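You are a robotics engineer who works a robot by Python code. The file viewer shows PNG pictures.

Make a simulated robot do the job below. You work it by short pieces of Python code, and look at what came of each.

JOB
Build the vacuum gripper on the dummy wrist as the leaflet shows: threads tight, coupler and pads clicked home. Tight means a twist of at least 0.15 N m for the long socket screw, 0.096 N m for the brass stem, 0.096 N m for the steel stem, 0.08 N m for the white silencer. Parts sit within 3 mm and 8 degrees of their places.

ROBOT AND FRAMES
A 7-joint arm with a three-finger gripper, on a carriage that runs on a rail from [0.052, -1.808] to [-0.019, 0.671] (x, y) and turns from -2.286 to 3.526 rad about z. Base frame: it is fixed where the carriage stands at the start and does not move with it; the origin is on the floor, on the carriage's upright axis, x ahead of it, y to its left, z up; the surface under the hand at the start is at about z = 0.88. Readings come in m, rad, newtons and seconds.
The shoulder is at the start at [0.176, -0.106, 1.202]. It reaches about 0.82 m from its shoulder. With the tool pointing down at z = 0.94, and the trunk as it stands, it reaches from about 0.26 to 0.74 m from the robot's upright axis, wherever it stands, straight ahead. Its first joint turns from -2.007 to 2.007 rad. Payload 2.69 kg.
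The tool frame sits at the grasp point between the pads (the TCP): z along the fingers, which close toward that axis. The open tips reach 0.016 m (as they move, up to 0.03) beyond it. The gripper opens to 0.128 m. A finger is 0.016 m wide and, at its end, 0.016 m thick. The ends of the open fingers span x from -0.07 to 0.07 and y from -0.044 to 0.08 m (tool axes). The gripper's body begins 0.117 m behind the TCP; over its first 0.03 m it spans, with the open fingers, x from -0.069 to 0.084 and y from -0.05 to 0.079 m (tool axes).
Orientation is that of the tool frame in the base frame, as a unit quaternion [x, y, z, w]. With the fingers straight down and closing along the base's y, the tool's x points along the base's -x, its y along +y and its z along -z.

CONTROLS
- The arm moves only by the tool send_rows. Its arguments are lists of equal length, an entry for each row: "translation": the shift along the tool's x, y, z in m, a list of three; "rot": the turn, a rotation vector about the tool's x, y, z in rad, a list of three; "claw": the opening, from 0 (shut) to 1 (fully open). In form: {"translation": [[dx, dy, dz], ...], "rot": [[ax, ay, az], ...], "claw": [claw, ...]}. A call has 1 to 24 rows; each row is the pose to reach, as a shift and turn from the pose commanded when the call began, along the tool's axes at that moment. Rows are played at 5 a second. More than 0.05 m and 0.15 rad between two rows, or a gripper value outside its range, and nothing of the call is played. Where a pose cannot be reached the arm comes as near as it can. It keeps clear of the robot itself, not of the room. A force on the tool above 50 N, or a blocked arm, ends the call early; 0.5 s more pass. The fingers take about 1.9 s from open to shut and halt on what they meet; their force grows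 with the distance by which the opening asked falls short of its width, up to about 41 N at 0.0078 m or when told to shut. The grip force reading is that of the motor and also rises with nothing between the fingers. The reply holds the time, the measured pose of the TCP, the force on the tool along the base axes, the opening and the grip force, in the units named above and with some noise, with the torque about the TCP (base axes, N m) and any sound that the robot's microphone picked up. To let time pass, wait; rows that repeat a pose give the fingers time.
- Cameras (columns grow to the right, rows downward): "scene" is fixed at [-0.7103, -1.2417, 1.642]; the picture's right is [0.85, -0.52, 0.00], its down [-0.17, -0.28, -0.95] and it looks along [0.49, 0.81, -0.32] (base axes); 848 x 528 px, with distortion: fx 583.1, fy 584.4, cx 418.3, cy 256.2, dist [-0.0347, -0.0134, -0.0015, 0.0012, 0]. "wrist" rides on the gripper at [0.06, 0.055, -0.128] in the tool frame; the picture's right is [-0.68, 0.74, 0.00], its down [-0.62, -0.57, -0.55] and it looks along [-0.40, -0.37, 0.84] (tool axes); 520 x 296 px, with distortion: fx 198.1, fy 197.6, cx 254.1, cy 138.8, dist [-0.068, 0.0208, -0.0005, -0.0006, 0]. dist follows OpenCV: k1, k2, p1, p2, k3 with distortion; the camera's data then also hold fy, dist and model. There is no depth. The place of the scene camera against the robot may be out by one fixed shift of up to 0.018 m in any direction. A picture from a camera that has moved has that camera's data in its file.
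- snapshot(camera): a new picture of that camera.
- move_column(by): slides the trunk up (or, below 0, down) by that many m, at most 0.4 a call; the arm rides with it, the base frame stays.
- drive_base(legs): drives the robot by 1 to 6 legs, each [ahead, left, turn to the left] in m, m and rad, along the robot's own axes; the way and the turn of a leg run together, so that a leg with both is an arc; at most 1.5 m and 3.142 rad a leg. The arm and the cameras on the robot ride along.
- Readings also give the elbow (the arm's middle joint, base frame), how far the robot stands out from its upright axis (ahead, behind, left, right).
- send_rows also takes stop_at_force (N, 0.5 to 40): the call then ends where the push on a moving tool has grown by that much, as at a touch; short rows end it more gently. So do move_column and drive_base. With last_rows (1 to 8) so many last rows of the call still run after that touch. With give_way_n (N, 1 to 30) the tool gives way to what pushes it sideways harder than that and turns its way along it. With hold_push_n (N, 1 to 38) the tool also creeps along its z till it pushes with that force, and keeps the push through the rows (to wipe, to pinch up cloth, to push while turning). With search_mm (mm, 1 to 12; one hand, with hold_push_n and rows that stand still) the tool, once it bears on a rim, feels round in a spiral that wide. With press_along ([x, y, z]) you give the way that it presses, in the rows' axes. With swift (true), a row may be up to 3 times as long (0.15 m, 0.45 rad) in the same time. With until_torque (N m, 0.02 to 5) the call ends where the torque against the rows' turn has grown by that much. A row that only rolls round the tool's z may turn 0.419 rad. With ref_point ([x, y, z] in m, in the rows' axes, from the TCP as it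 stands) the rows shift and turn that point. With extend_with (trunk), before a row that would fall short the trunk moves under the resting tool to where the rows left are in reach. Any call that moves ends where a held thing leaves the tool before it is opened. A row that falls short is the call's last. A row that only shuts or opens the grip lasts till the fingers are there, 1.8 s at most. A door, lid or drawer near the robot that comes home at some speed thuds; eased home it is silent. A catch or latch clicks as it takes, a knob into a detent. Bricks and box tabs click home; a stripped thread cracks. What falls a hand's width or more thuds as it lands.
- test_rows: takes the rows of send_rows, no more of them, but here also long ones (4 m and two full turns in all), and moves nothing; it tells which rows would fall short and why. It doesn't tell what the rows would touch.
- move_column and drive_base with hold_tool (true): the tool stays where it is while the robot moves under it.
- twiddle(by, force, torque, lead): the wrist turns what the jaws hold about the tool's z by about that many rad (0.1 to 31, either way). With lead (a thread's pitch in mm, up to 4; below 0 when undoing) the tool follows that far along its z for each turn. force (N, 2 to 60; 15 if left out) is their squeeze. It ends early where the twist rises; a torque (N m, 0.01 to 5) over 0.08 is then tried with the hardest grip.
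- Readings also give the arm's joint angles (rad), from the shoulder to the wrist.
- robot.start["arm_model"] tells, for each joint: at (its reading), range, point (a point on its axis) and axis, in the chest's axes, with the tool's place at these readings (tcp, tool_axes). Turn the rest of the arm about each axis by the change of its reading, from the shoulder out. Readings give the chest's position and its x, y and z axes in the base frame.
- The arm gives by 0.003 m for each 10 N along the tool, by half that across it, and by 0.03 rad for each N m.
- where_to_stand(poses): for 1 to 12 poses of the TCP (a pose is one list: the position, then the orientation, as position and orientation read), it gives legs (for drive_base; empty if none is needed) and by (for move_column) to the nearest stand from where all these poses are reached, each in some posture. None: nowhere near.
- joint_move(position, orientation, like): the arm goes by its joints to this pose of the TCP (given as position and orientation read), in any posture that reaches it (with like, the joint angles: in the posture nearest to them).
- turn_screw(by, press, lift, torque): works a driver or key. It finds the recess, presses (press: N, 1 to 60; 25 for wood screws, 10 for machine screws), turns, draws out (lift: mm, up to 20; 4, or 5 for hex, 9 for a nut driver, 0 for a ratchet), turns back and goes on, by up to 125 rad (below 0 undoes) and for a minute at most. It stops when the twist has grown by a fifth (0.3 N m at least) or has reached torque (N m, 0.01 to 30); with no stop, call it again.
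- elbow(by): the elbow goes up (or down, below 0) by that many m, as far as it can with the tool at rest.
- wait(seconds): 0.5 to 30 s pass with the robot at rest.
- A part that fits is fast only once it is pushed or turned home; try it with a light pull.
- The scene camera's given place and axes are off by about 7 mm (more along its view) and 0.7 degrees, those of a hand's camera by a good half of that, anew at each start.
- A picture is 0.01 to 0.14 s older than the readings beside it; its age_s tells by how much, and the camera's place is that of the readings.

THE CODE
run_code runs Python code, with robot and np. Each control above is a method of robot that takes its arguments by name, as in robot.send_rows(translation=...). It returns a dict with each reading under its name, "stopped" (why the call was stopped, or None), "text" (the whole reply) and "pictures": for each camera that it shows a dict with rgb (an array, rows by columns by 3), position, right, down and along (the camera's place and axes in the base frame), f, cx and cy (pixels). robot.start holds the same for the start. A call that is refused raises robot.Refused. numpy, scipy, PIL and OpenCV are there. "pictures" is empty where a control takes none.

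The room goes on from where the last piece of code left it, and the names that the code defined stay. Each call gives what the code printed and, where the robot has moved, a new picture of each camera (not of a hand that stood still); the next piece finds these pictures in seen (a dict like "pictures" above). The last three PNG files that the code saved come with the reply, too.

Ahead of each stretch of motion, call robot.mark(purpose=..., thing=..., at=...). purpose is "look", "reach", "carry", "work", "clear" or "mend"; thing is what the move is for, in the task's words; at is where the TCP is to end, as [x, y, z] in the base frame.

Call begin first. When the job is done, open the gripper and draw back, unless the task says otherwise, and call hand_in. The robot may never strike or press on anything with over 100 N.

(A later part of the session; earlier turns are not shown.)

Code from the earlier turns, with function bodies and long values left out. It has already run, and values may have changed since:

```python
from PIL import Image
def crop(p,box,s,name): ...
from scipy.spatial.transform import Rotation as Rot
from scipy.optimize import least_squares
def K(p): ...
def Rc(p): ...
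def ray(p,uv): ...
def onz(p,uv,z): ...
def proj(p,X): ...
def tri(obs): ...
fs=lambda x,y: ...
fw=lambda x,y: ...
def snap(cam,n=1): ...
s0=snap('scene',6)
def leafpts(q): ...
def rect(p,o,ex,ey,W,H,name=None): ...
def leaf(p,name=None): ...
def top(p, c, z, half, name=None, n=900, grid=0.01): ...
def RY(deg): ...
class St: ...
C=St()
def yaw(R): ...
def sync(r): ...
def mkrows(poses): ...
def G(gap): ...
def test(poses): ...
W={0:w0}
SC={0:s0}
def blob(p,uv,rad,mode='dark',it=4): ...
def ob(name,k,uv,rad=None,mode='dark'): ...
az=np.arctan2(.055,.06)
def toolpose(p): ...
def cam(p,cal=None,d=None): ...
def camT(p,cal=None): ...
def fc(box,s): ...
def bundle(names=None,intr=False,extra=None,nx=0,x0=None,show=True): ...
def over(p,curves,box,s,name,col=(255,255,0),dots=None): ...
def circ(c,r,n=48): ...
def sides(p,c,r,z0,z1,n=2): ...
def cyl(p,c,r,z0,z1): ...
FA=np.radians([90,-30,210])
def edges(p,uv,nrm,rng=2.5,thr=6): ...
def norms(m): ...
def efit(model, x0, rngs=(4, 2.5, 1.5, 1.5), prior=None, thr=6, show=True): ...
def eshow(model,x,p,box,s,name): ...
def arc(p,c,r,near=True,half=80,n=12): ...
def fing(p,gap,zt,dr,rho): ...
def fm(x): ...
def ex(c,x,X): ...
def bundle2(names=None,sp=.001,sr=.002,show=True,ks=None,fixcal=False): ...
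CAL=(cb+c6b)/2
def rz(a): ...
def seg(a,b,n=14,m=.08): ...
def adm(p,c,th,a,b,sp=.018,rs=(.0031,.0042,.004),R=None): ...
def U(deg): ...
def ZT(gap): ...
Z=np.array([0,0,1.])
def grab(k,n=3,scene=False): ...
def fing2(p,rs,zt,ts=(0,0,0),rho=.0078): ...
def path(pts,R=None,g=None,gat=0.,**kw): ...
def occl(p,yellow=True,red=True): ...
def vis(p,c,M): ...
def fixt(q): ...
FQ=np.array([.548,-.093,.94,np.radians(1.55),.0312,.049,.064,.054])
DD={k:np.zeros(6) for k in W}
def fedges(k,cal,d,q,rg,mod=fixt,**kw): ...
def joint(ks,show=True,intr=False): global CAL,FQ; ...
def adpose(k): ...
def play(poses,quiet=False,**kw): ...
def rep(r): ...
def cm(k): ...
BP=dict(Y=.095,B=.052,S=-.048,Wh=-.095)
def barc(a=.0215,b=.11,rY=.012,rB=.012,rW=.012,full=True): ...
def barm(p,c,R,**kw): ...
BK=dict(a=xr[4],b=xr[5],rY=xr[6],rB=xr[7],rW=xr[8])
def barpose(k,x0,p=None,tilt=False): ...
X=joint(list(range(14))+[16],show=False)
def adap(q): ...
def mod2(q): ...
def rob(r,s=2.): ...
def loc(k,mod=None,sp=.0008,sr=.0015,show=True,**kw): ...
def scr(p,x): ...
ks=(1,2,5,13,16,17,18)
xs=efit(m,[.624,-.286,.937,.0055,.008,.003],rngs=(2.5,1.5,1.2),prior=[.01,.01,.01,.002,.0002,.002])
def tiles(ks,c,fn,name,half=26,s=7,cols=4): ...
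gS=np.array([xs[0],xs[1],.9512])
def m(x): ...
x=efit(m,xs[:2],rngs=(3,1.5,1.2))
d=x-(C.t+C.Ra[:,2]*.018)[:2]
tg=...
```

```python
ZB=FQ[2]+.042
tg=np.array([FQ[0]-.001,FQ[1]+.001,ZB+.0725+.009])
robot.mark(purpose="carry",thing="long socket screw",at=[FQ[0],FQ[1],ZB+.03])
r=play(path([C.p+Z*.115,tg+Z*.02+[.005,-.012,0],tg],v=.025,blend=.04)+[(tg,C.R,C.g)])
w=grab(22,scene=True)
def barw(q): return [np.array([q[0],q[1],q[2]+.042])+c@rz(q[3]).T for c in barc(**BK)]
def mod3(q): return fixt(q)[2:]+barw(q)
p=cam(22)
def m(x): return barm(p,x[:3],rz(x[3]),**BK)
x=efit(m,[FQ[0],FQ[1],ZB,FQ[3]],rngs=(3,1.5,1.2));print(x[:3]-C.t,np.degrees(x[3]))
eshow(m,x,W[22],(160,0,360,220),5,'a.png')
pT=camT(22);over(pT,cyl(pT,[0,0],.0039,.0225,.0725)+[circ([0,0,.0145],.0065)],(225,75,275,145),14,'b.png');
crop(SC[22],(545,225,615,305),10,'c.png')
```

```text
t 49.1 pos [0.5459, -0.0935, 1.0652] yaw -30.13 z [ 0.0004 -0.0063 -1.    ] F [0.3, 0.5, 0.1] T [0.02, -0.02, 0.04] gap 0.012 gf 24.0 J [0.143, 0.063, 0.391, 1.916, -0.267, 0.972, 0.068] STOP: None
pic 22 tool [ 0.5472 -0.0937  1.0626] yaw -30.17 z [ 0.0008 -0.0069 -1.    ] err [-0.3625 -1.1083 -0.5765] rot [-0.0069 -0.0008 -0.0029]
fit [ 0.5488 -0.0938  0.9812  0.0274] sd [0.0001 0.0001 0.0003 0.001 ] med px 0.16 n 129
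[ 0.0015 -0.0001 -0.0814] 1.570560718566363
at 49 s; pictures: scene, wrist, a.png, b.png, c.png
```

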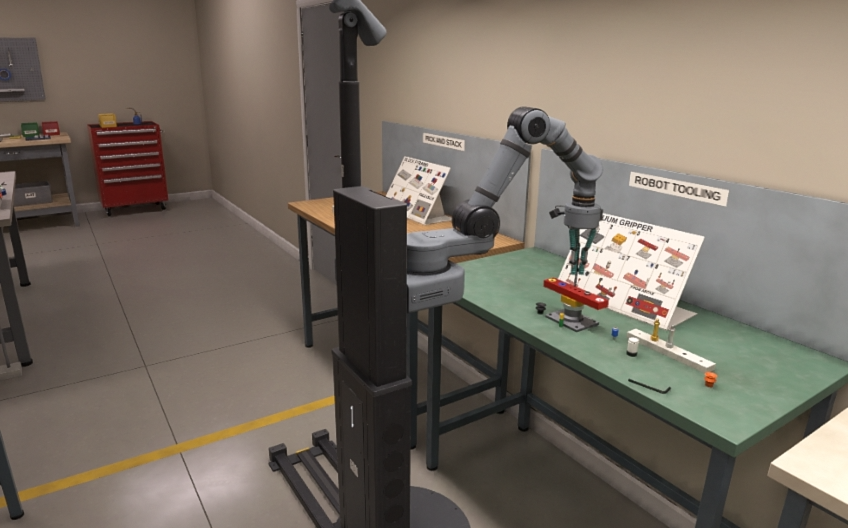

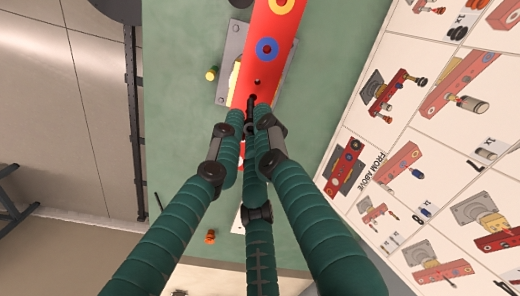

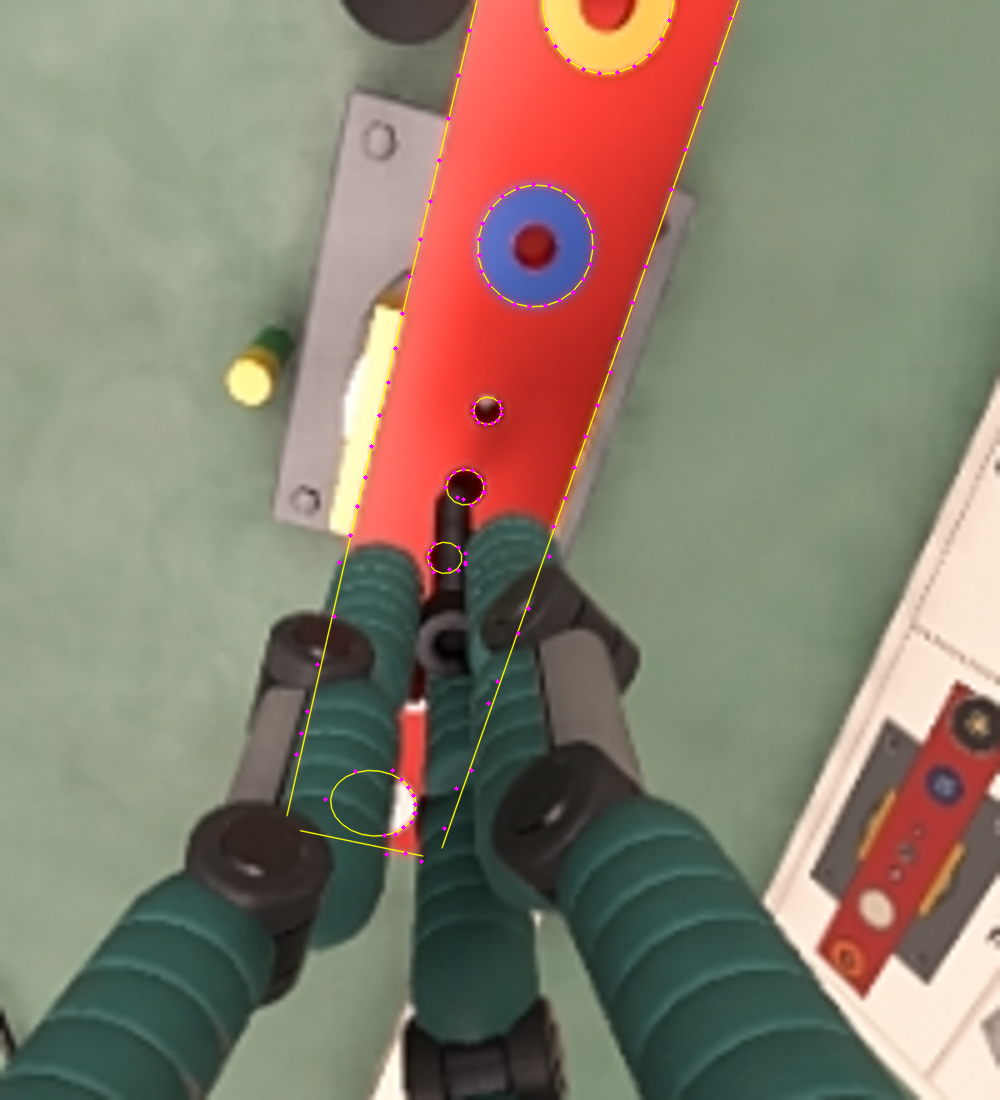

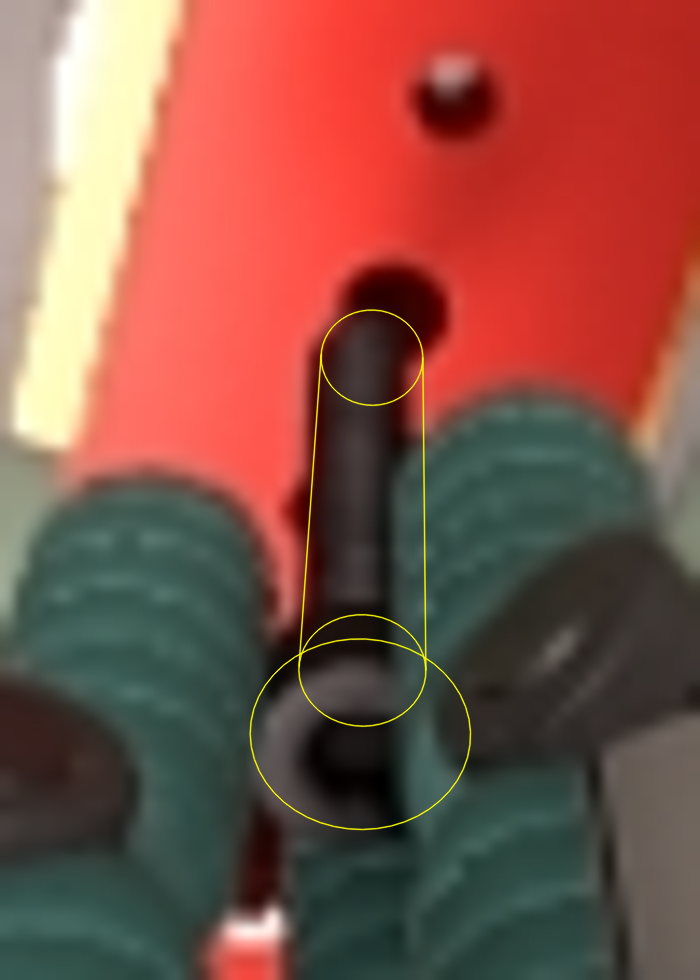

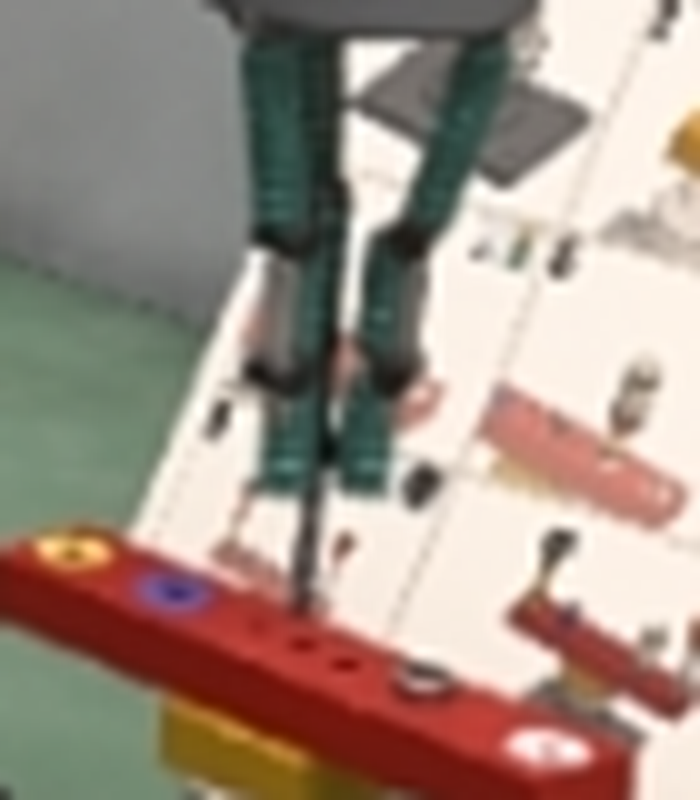

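```python
def scam(p,d):
    q=dict(p);M=Rot.from_rotvec(d[3:6]).as_matrix()@Rc(p);q.update(position=np.array(p['position'])+d[:3],right=M[0],down=M[1],along=M[2]);return q
sp={'cart':fs(459,619),'dL':fs(499,512),'dR':fs(546,530),'fc':fs(520,562),'bNR':fs(533,685),'bFR':fs(622,655),'rk3':fs(1228,868),'hW':fs(283,445),'hB':fs(167,502),'sil':fs(818,748)}
f=least_squares(lambda d:np.r_[(proj(scam(s0,d),[X[n] for n in sp])-list(sp.values())).ravel()/.4,d/np.array([.012]*3+[.012]*3)],np.zeros(6),x_scale=.01);SD=f.x;print(SD,np.round(f.fun*.4,1))
def m(x):
    p=scam(SC[22],x);return [(p,c) for c in barw(FQ)[:7]]
SD=efit(m,SD,rngs=(1.5,1.2,1.2),prior=[.003]*3+[.002]*3)
ps=scam(SC[22],SD);p=loc(22,mod3,yellow=False,red=False)
ax=[C.t+C.Ra[:,2]*z for z in(0,.0725)]
fin=[]
for a in FA:
    c=C.t+C.Ra@np.array([.014*np.cos(a),.014*np.sin(a),.028]);fin+=cyl(ps,c,.008,c[2],c[2]+.02)
over(ps,barw(FQ)+[np.array(ax)]+fin,(555,255,600,300),22,'a.png');crop(SC[22],(555,255,600,300),22,'b.png')
def rod(p,a,b,r,n=10):
    a=np.array(a,float);b=np.array(b,float);d=b-a;v=np.cross(d,a-p['position']);v*=r/np.linalg.norm(v)
    return [(p,seg(a+s*v,b+s*v,n,0)) for s in(1,-1)]
lat=np.array([-np.sin(az),np.cos(az),0]);dep=np.array([np.cos(az),np.sin(az),0])
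def m(x):
    h=np.array([0,0,.017]);t=lat*x[0]+dep*x[1]+[0,0,.071];return rod(pT,h+(t-h)*.72,t,.0038)+[(pT,arc(pT,t,.0038,half=70))]
x=efit(m,[-.001,0],rngs=(1.5,1.2),thr=3);eshow(m,x,W[22],(235,85,265,115),30,'c.png')
tip=C.t+C.Ra@(lat*x[0]+dep*x[1]+[0,0,.071]);print(tip-FQ[:3])
```

```text
[ 0.0024 -0.0031 -0.0079 -0.0043 -0.0009  0.0053] [ 0.2  0.5  0.3 -1.2 -0.1 -0.6 -0.3  0.2  0.   0.5  0.2  0.4 -0.3 -0.4 -0.3 -0.   0.2  0.1  0.   0.6  0.1 -0.1 -0.3 -0.1 -0.   0.2]
fit [ 0.0013 -0.0041 -0.0088 -0.0051 -0.0011  0.0036] sd [0.0027 0.0024 0.0026 0.0012 0.0013 0.002 ] med px 0.19 n 134
loc 22 [-0.3773  0.1599  0.8588  1.3192 -2.2766 -0.4618] n 154 tool [ 0.5469 -0.0935  1.0634] err [-0.7399 -0.9484  0.2823]
fit [-0.001  -0.0001] sd [0.0001 0.0002] med px 0.09 n 30
[-0.0025 -0.0008  0.0528]
at 49 s; pictures: a.png, b.png, c.png
```

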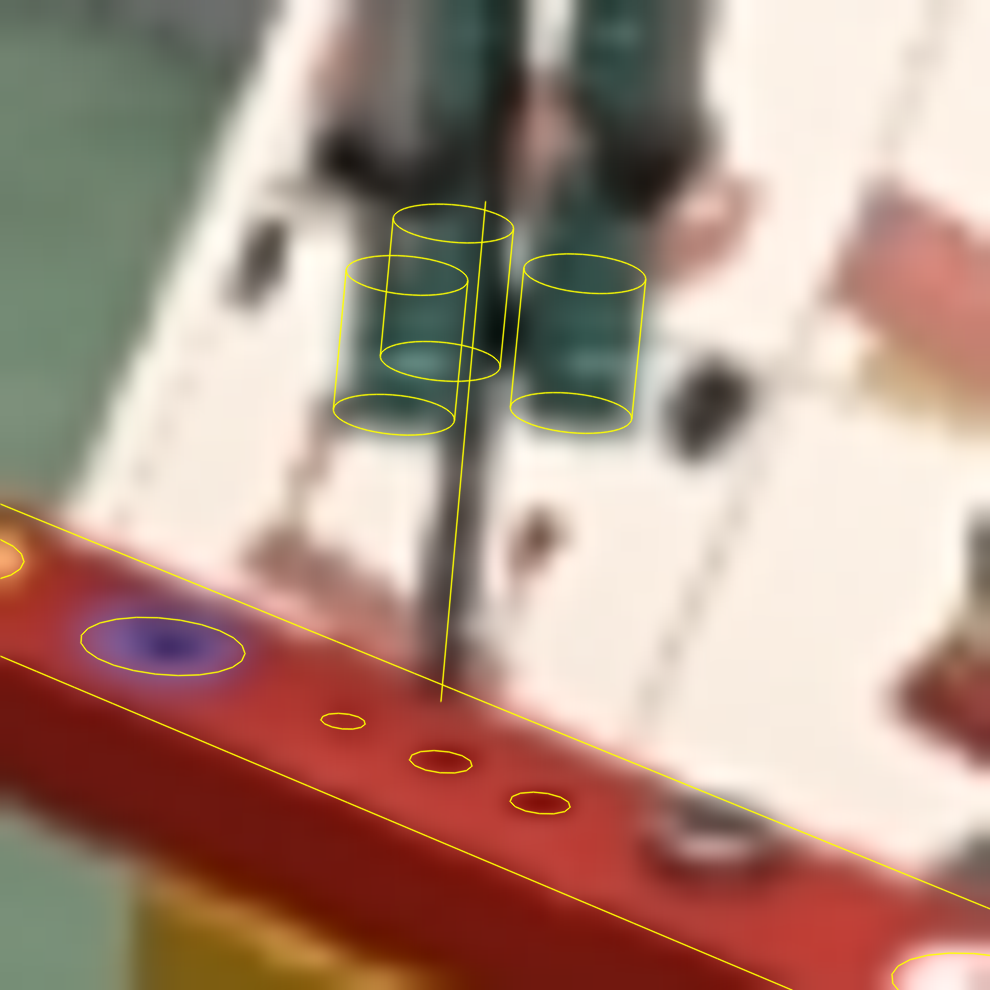

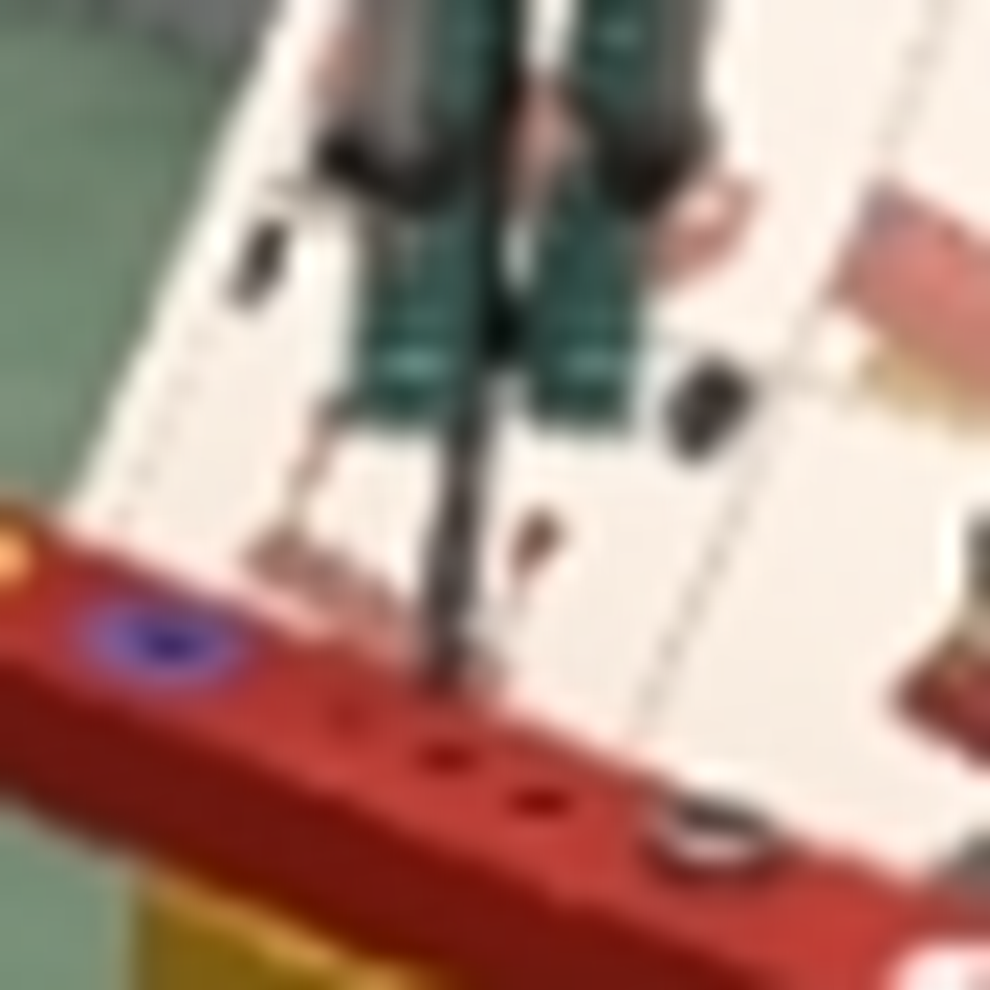

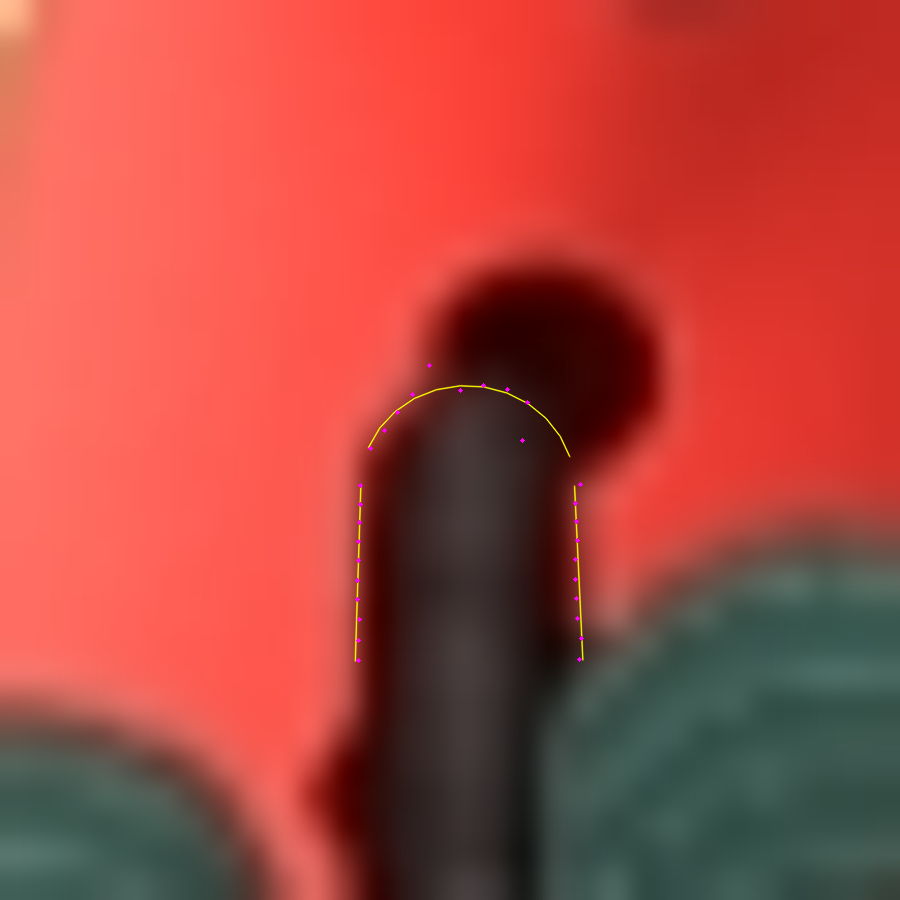

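```python
tipS=lat*x[0]+dep*x[1]+[0,0,.071]
def port(n): return np.array([FQ[0],FQ[1],ZB])+rz(FQ[3])@[0,BP.get(n,0),0]
def tipoff(k,tipT,n):
    p=loc(k,mod3,yellow=False,red=False);o=C.t+C.Ra@tipT-port(n);print('tip off mm',o*1000);return o
tg=C.p+[.0025,.0008,-.007]
r=play(path(tg,v=.005)+[(tg,C.R,C.g)])
w=grab(23);o=tipoff(23,tipS,'C');crop(w,(235,85,265,115),20,'a.png')
```

```text
t 49.9 pos [0.5513, -0.0932, 1.0574] yaw -30.13 z [-0.0021 -0.0077 -1.    ] F [-0.6, -0.5, 0.6] T [0.0, 0.01, 0.01] gap 0.012 gf 24.0 J [0.14, 0.063, 0.417, 1.908, -0.262, 0.953, 0.077] STOP: None
pic 23 tool [ 0.5502 -0.0923  1.057 ] yaw -30.17 z [-0.0008 -0.0065 -1.    ] err [ 0.1306 -0.5569  0.8525] rot [-0.0065  0.0008 -0.0031]
loc 23 [ 0.3993 -0.499  -0.2431  0.4268 -3.131  -0.8785] n 158 tool [ 0.5506 -0.0928  1.0567] err [ 0.5299 -1.0559  0.6095]
tip off mm [ 1.2487 -0.0907  4.1112]
at 50 s; pictures: scene, wrist, a.png
```

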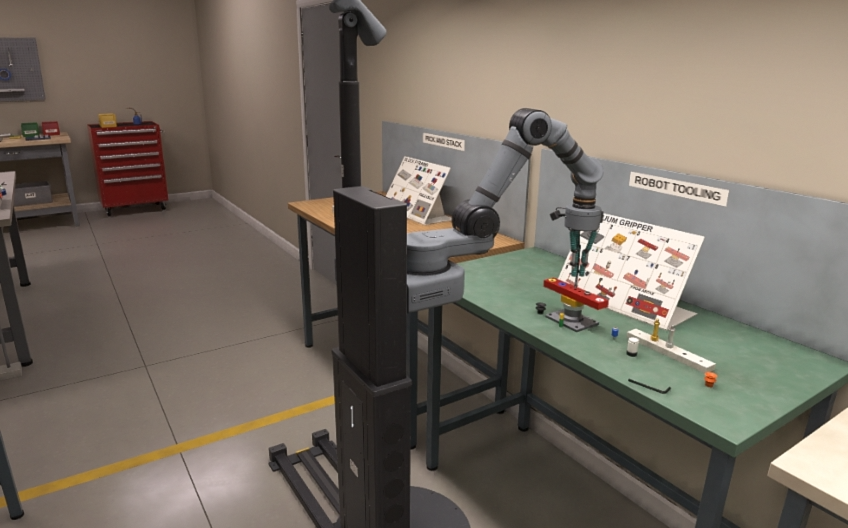

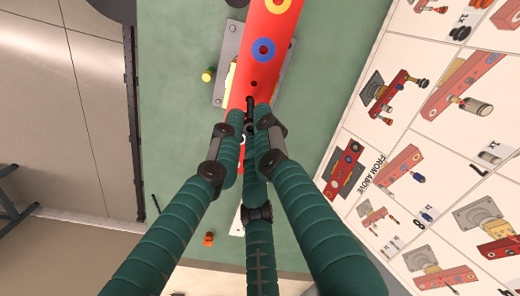

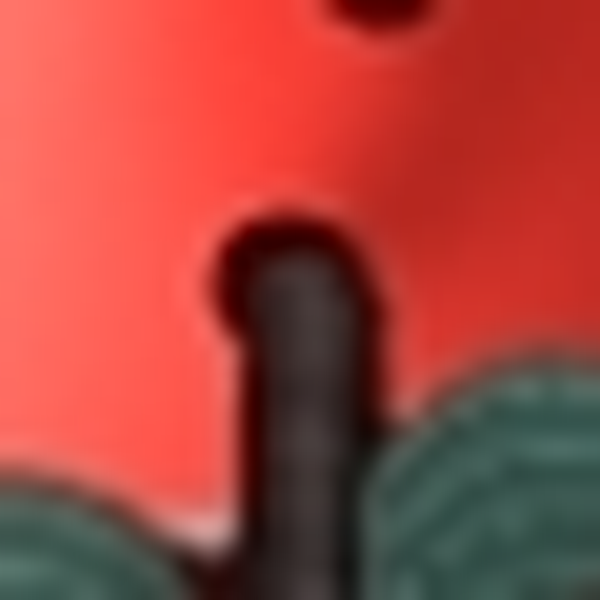

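```python
p0=C.p+[-.001,0.0001,0]
P=[(p0-Z*d,C.R,C.g) for d in[.001,.0025,.004,.0055,.007,.009]]
P+=[(p0+np.array([-.0009,.0])[[0,1,1]]*min(1,(d-.009)/.025)-Z*d,C.R,C.g) for d in[.012,.016,.021,.026,.031,.036,.040,.043,.045,.047,.048]]
r=play(P,stop_at_force=5)
w=grab(24,scene=True);o=tipoff(24,tipS,'C');crop(w,(200,50,320,170),6,'a.png');crop(SC[24],(545,245,615,315),10,'b.png')
```

```text
t 54.0 pos [0.5497, -0.0941, 1.0119] yaw -30.13 z [ 0.0004 -0.0063 -1.    ] F [-0.1, -0.3, 0.5] T [0.0, 0.0, 0.01] gap 0.012 gf 23.6 J [0.131, 0.079, 0.511, 1.974, -0.208, 0.759, 0.129] STOP: stopped in row 17: the force on the tool changed by as much as was asked; the commanded pose now lies on the row's line, as far along as the tool got
pic 24 tool [ 0.5498 -0.0934  1.0111] yaw -30.16 z [ 0.0015 -0.0084 -1.    ] err [ 1.6424 -1.6922 -0.805 ] rot [-0.0084 -0.0015 -0.0027]
loc 24 [ 0.1638  0.4939  0.1903  3.078  -1.6603 -0.7117] n 135 tool [ 0.55   -0.0929  1.0113] err [ 1.8063 -1.1983 -0.6147]
tip off mm [  0.6803  -0.0809 -41.352 ]
at 54 s; pictures: scene, wrist, a.png, b.png
```

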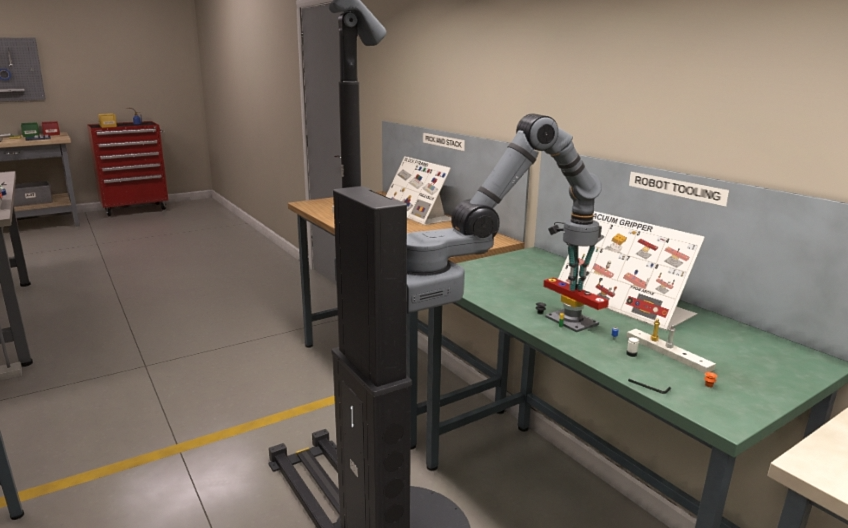

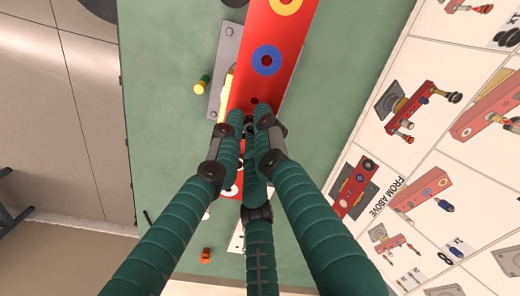

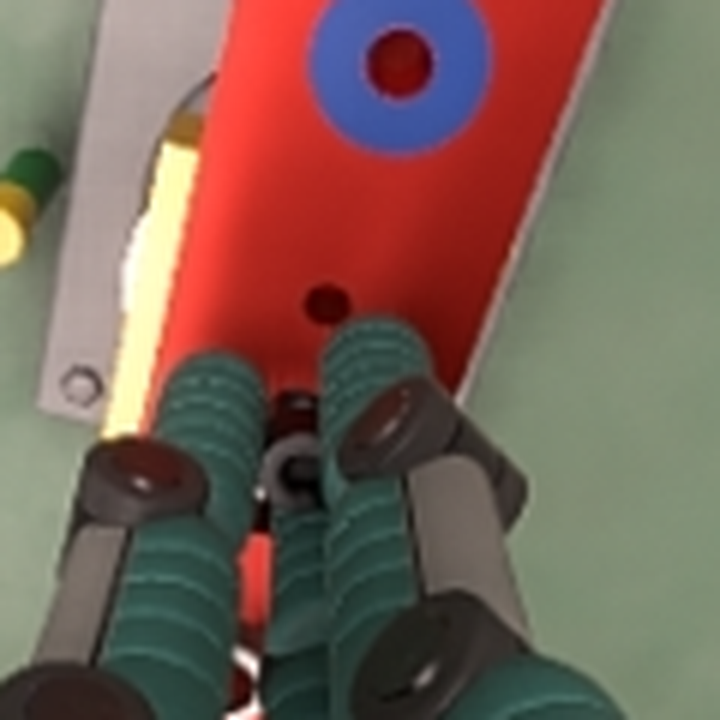

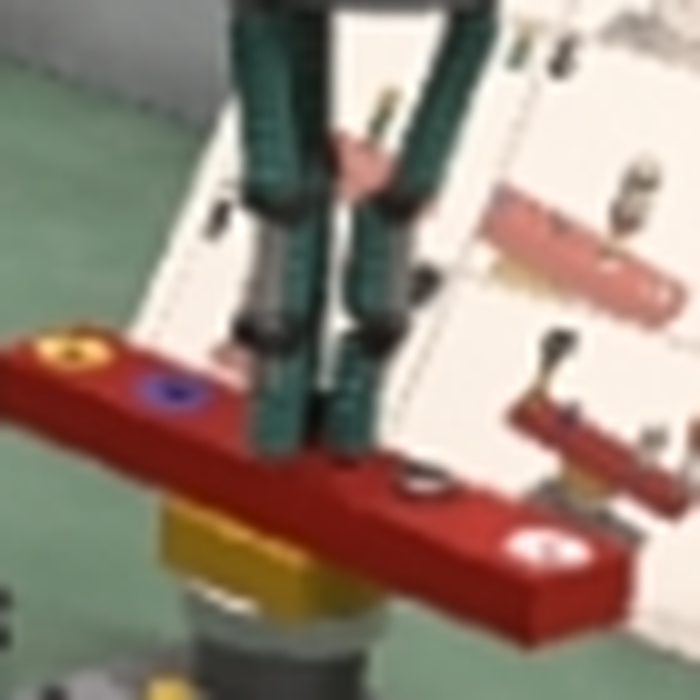

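```python
robot.mark(purpose="work",thing="long socket screw",at=[FQ[0],FQ[1],ZB+.029])
tg=C.p+[-.0012,-.0005,.006]
r=play([(C.p,C.R,G(.02)),(tg,C.R,G(.02)),(tg,C.R,G(.02))])
def head(k,z0):
    p=loc(k,mod3,yellow=False,red=False)
    def m(x): return [(p,circ([FQ[0]+x[1],FQ[1]+x[2],x[0]],.0062,30)),(p,circ([FQ[0]+x[1],FQ[1]+x[2],x[0]],.0032,16))]
    x=efit(m,[z0,0,0],rngs=(2,1.2,1.2),prior=[.01,.0001,.0001],thr=4);eshow(m,x,W[k],(220,90,280,150),14,'a.png')
    print('head top over bar mm',(x[0]-ZB)*1000,'axis off',(C.t+C.Ra[:,2]*.024-port('C'))*1000,'tips over bar',(C.t[2]-ZT(W[k]['gap'])-ZB)*1000);return x
w=grab(25);h=head(25,.998)
```

```text
t 55.0 pos [0.5473, -0.0928, 1.0183] yaw -30.13 z [ 0.0023 -0.0068 -1.    ] F [0.1, -0.1, -0.8] T [0.01, 0.01, -0.02] gap 0.0203 gf 0.1 J [0.131, 0.077, 0.492, 1.979, -0.213, 0.775, 0.124] STOP: None
pic 25 tool [ 0.5477 -0.0927  1.0171] yaw -30.11 z [-0.0002 -0.0067 -1.    ] err [ 0.6906 -0.5505 -0.7832] rot [-0.0067  0.0002 -0.0018]
loc 25 [ 0.1998 -0.2098 -0.1849  1.9877 -1.6197 -0.3151] n 139 tool [ 0.5479 -0.0929  1.0169] err [ 0.8904 -0.7603 -0.9681]
fit [ 0.9948 -0.0003  0.    ] sd [0.0003 0.0001 0.0001] med px 0.33 n 46
head top over bar mm 13.197164506509873 axis off [-0.6766  0.5267 11.2943] tips over bar 6.537856999531355
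at 55 s; pictures: scene, wrist, a.png
```

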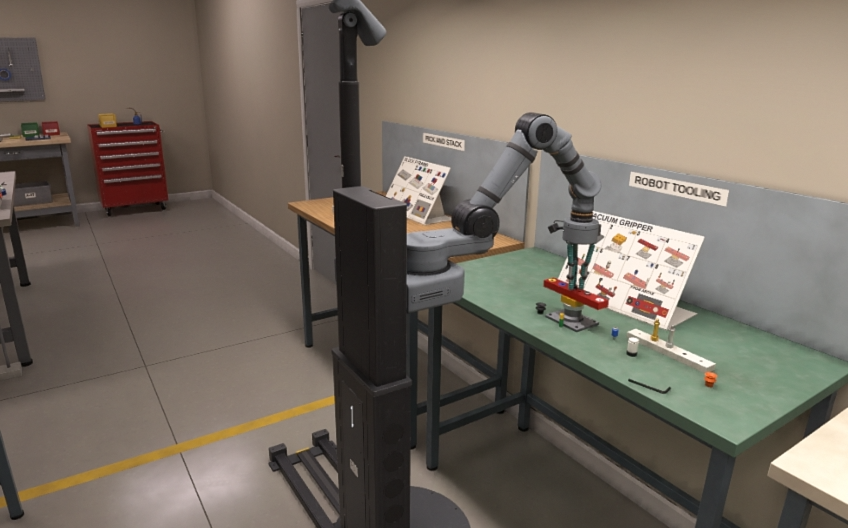

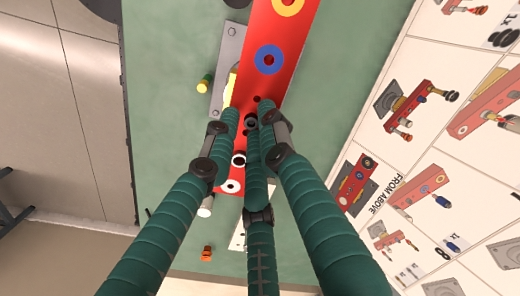

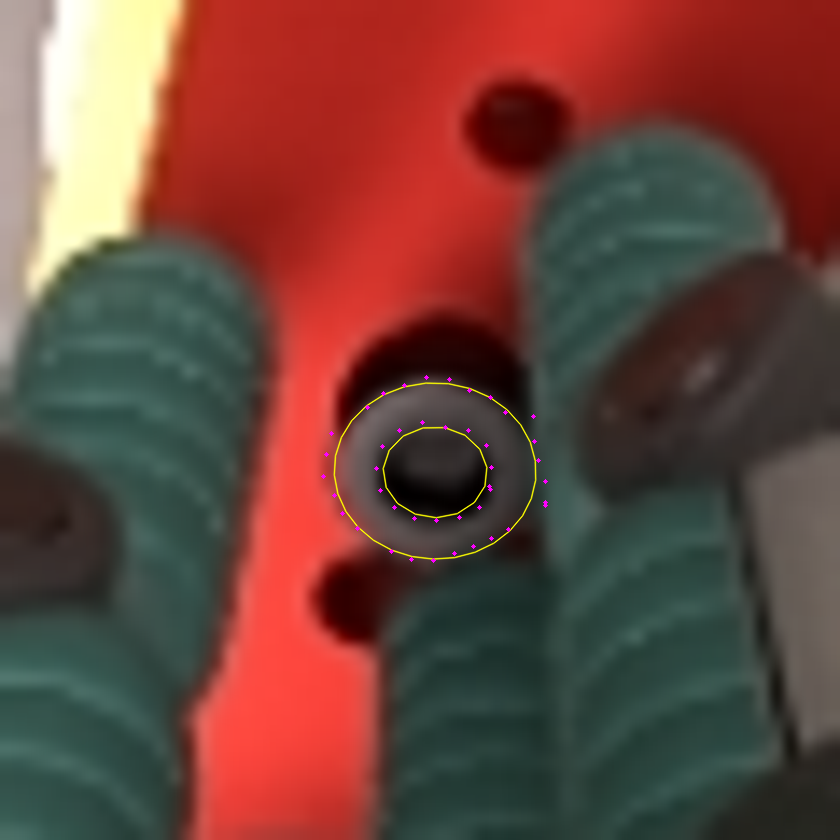

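```python
def tw(by,force=15,torque=.2,lead=1.25):
    r=robot.twiddle(by=by,force=force,torque=torque,lead=lead);C.last=r;sync(r);C.g=G(r['finger_gap']);print(r['text']);return r
r=tw(9.4,15,.22,1.25)
w=grab(26);h=head(26,.993)
```

```text
time_s: 78.0
position: [0.5479, -0.0932, 1.0147]
orientation: [0.252, 0.968, -0.004, 0.004]
force: [0.2, 0.4, 0.1]
mean force: [-0.03, 0.33, -0.01]
wrist_torque: [-0.01, -0.01, 0.03]
finger_gap: 0.0208
grasp_force: 0.1
joint angles: [0.061, 0.18, 0.501, 1.979, -0.211, 0.761, 0.082]
elbow: [0.3823, -0.051, 1.4582]
trunk travel left (down, up): [-0.839, 0.151]
robot x, y, heading: [-0.0009, 0.0011, 0.003]
stands out: [0.618, 0.218, 0.884, 2.022]
chest position: [-0.0011, -0.0001, 1.2229]
chest axes: [[1.0, 0.0, 0.0], [0.0, 1.0, 0.0], [0.0, 0.0, 1.0]]
fingers rolled: 9.407
strokes: 5
pic 26 tool [ 0.5484 -0.0946  1.0138] yaw -29.18 z [ 0.0042 -0.0111 -0.9999] err [ 0.511  -1.3817 -0.9291] rot [-0.0013  0.0015  0.0001]
loc 26 [-0.2589  1.2865  0.5684  3.0574 -3.3495 -0.3128] n 148 tool [ 0.5482 -0.0933  1.0143] err [ 0.2521 -0.0953 -0.3607]
fit [ 0.9931 -0.0006  0.    ] sd [0.0003 0.0001 0.0001] med px 0.25 n 41
head top over bar mm 11.480213509150072 axis off [-0.2628  0.0936  8.7029] tips over bar 3.8969173421611325
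at 78 s; pictures: scene, wrist, a.png
```

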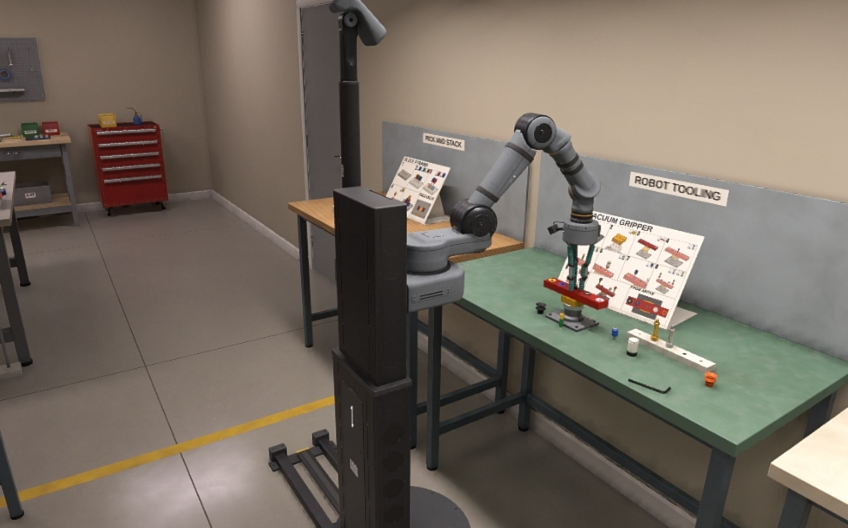

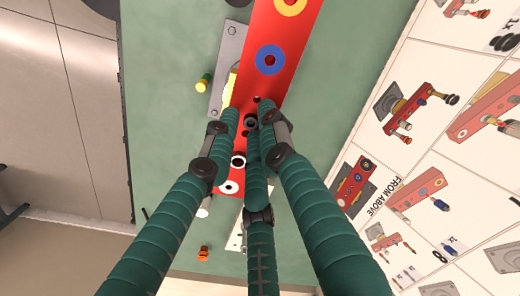

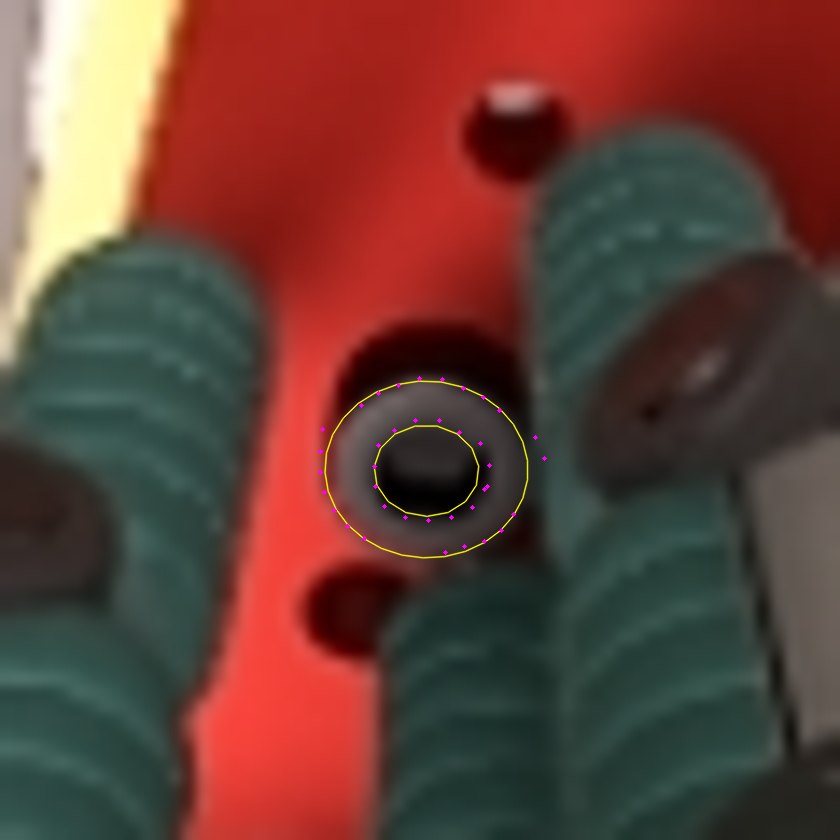

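```python
r=tw(24,15,.22,.9)
w=grab(27,scene=True);h=head(27,.990)
```

```text
time_s: 120.5
position: [0.5473, -0.0936, 1.0134]
orientation: [-0.027, 1.0, -0.002, 0.005]
force: [0.4, 0.1, 0.3]
mean force: [0.36, -0.18, 0.47]
wrist_torque: [0.01, 0.01, 0.01]
finger_gap: 0.0194
grasp_force: 0.0
joint angles: [0.091, 0.141, 0.501, 1.99, -0.197, 0.747, -0.478]
elbow: [0.3796, -0.055, 1.46]
trunk travel left (down, up): [-0.839, 0.151]
robot x, y, heading: [-0.0009, 0.0011, 0.003]
stands out: [0.615, 0.218, 0.884, 2.022]
chest position: [-0.0011, -0.0001, 1.2229]
chest axes: [[1.0, 0.0, 0.0], [0.0, 1.0, 0.0], [0.0, 0.0, 1.0]]
fingers rolled: 16.074
strokes: 8
stopped: the twist at the wrist rose to the torque asked for
pic 27 tool [ 0.5486 -0.0931  1.0127] yaw 3.01 z [ 0.0077 -0.0046 -1.    ] err [ 1.2868  0.5405 -0.6742] rot [-0.0008  0.0024 -0.0015]
loc 27 [-0.1379 -0.3514 -0.1685  1.1267  1.0047 -5.053 ] n 170 tool [ 0.5484 -0.0934  1.0126] err [ 1.1489  0.1891 -0.8427]
fit [ 0.9899 -0.0001 -0.    ] sd [0.0003 0.0001 0.0001] med px 0.27 n 45
head top over bar mm 8.283024838903309 axis off [0.0124 0.0861 6.9201] tips over bar 2.2527725255714337
at 121 s; pictures: scene, wrist, a.png
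```

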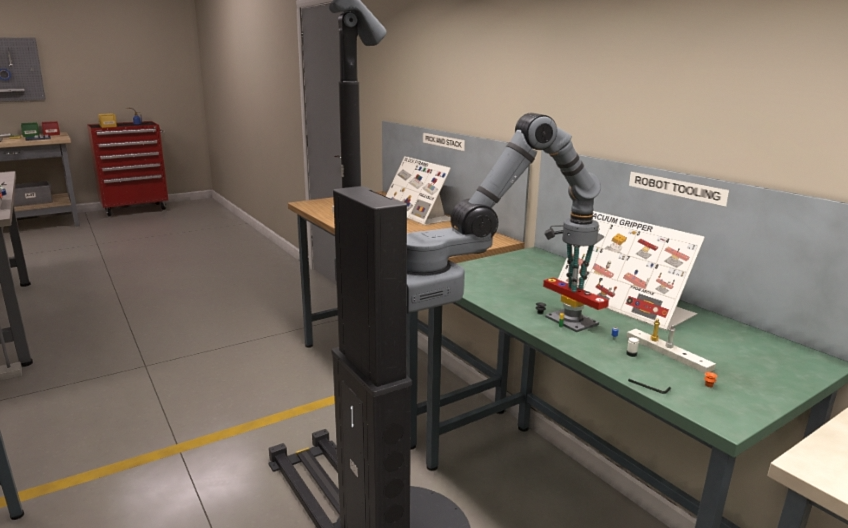

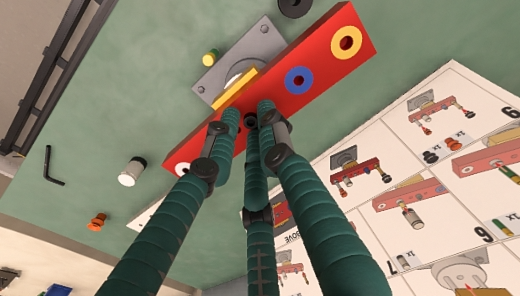

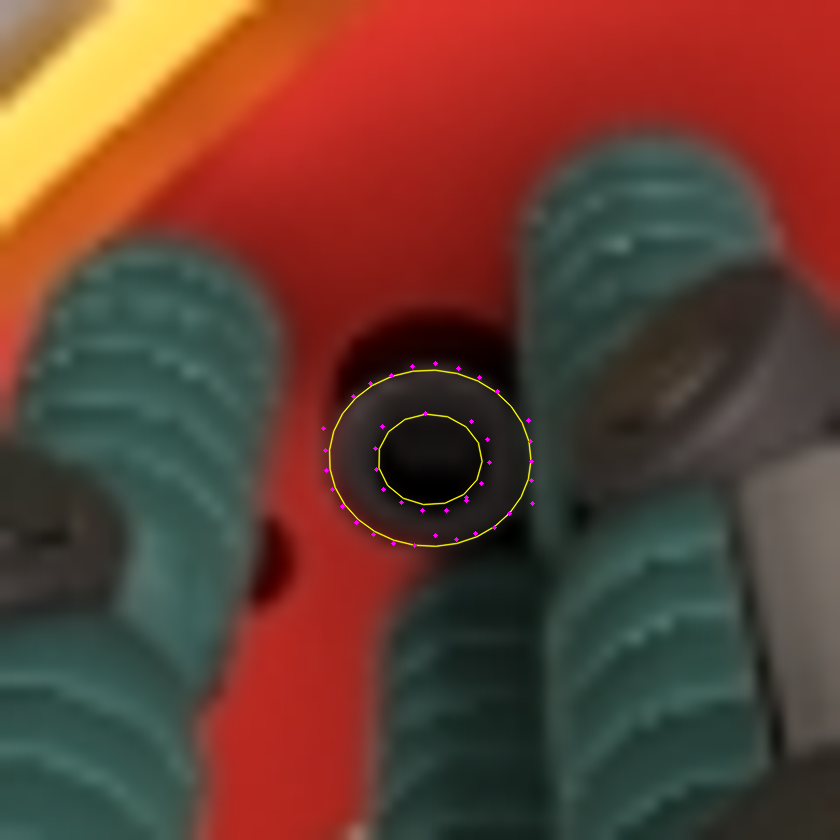

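```python
ZTAB=.8785
def cylm(p,c,zt,r,zb=ZTAB,rt=None,bot=True):
    c=np.array(c[:2]);o=[circ([*c,zt],rt or r,24)]
    if np.linalg.norm(p['position'][:2]-c)>r*2.5:
        o+=sides(p,c,r,zb+.002,zt-.002,10)
        if bot:o.append(arc(p,np.r_[c,zb],r,half=70,n=8))
    return [(p,q) for q in o]
ks=(1,9,11,12,13,22,25,27)
def m(x): return sum([cylm(cm(k),x,x[2],x[3],x[4],x[5]) for k in ks],[])
xc=efit(m,[.4908,-.1054,.9186,.0058,.8785,.0055],rngs=(2,1.2,1.2))
tiles(ks,[xc[0],xc[1],.9],lambda p:cyl(p,xc,xc[3],xc[4],xc[2])+[circ([xc[0],xc[1],xc[2]-.016],xc[3])],'a.png',half=22,s=8)
# boss
def m(x):
    o=[]
    for k,c,th in[(13,[.5419,.1849,.8992],1.8823),(14,[.5419,.1854,.8997],1.8819),(15,[.5418,.1851,.8993],1.8813)]:
        p=cm(k) if k==13 else cam(k);q=np.array(c)+rz(th)@[0,x[0],x[1]];o+=[(p,circ(q,x[2],24)),(p,circ(q,x[3],24)),(p,arc(p,q-Z*x[1],x[2],half=60))]
    for k in(2,5):
        p=cm(k);q=np.array([.5417,.185,.8997])+rz(1.8819)@[0,x[0],x[1]];o+=[(p,circ(q,x[2],24)),(p,circ(q,x[3],24))]
    return o
xbo=efit(m,[-.048,.007,.0088,.0062],rngs=(1.2,1.2));eshow(m,xbo,W[14],(280,140,320,180),15,'b.png')
ks=(0,1,9,10,12,19,21,27)
DD[19]=np.array([.0007,.0016,0,0,0,0]);DD[20]=np.array([.0007,.0008,0,0,0,0]);DD[21]=np.array([.0004,.0003,0,0,0,0])
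def m(x): return sum([cylm(cm(k),x,x[2],x[3],x[4],x[5]) for k in ks],[])
xsi=efit(m,[.5307,-.3366,.9208,.0135,.8785,.0125],rngs=(2,1.2,1.2))
tiles(ks,[xsi[0],xsi[1],.9],lambda p:cyl(p,xsi,xsi[3],xsi[4],xsi[2]),'c.png',half=30,s=6)
```

```text
fit [ 0.4906 -0.1055  0.9191  0.0056  0.8784  0.0058] sd [0.     0.0001 0.0001 0.     0.0002 0.    ] med px 0.2 n 363
fit [-0.0477  0.0083  0.0087  0.0061] sd [0.     0.0001 0.     0.    ] med px 0.15 n 255
fit [ 0.5302 -0.3361  0.923   0.0127  0.8777  0.0131] sd [0.0001 0.0001 0.0001 0.0001 0.0002 0.0001] med px 0.29 n 370
at 121 s; pictures: a.png, b.png, c.png
```

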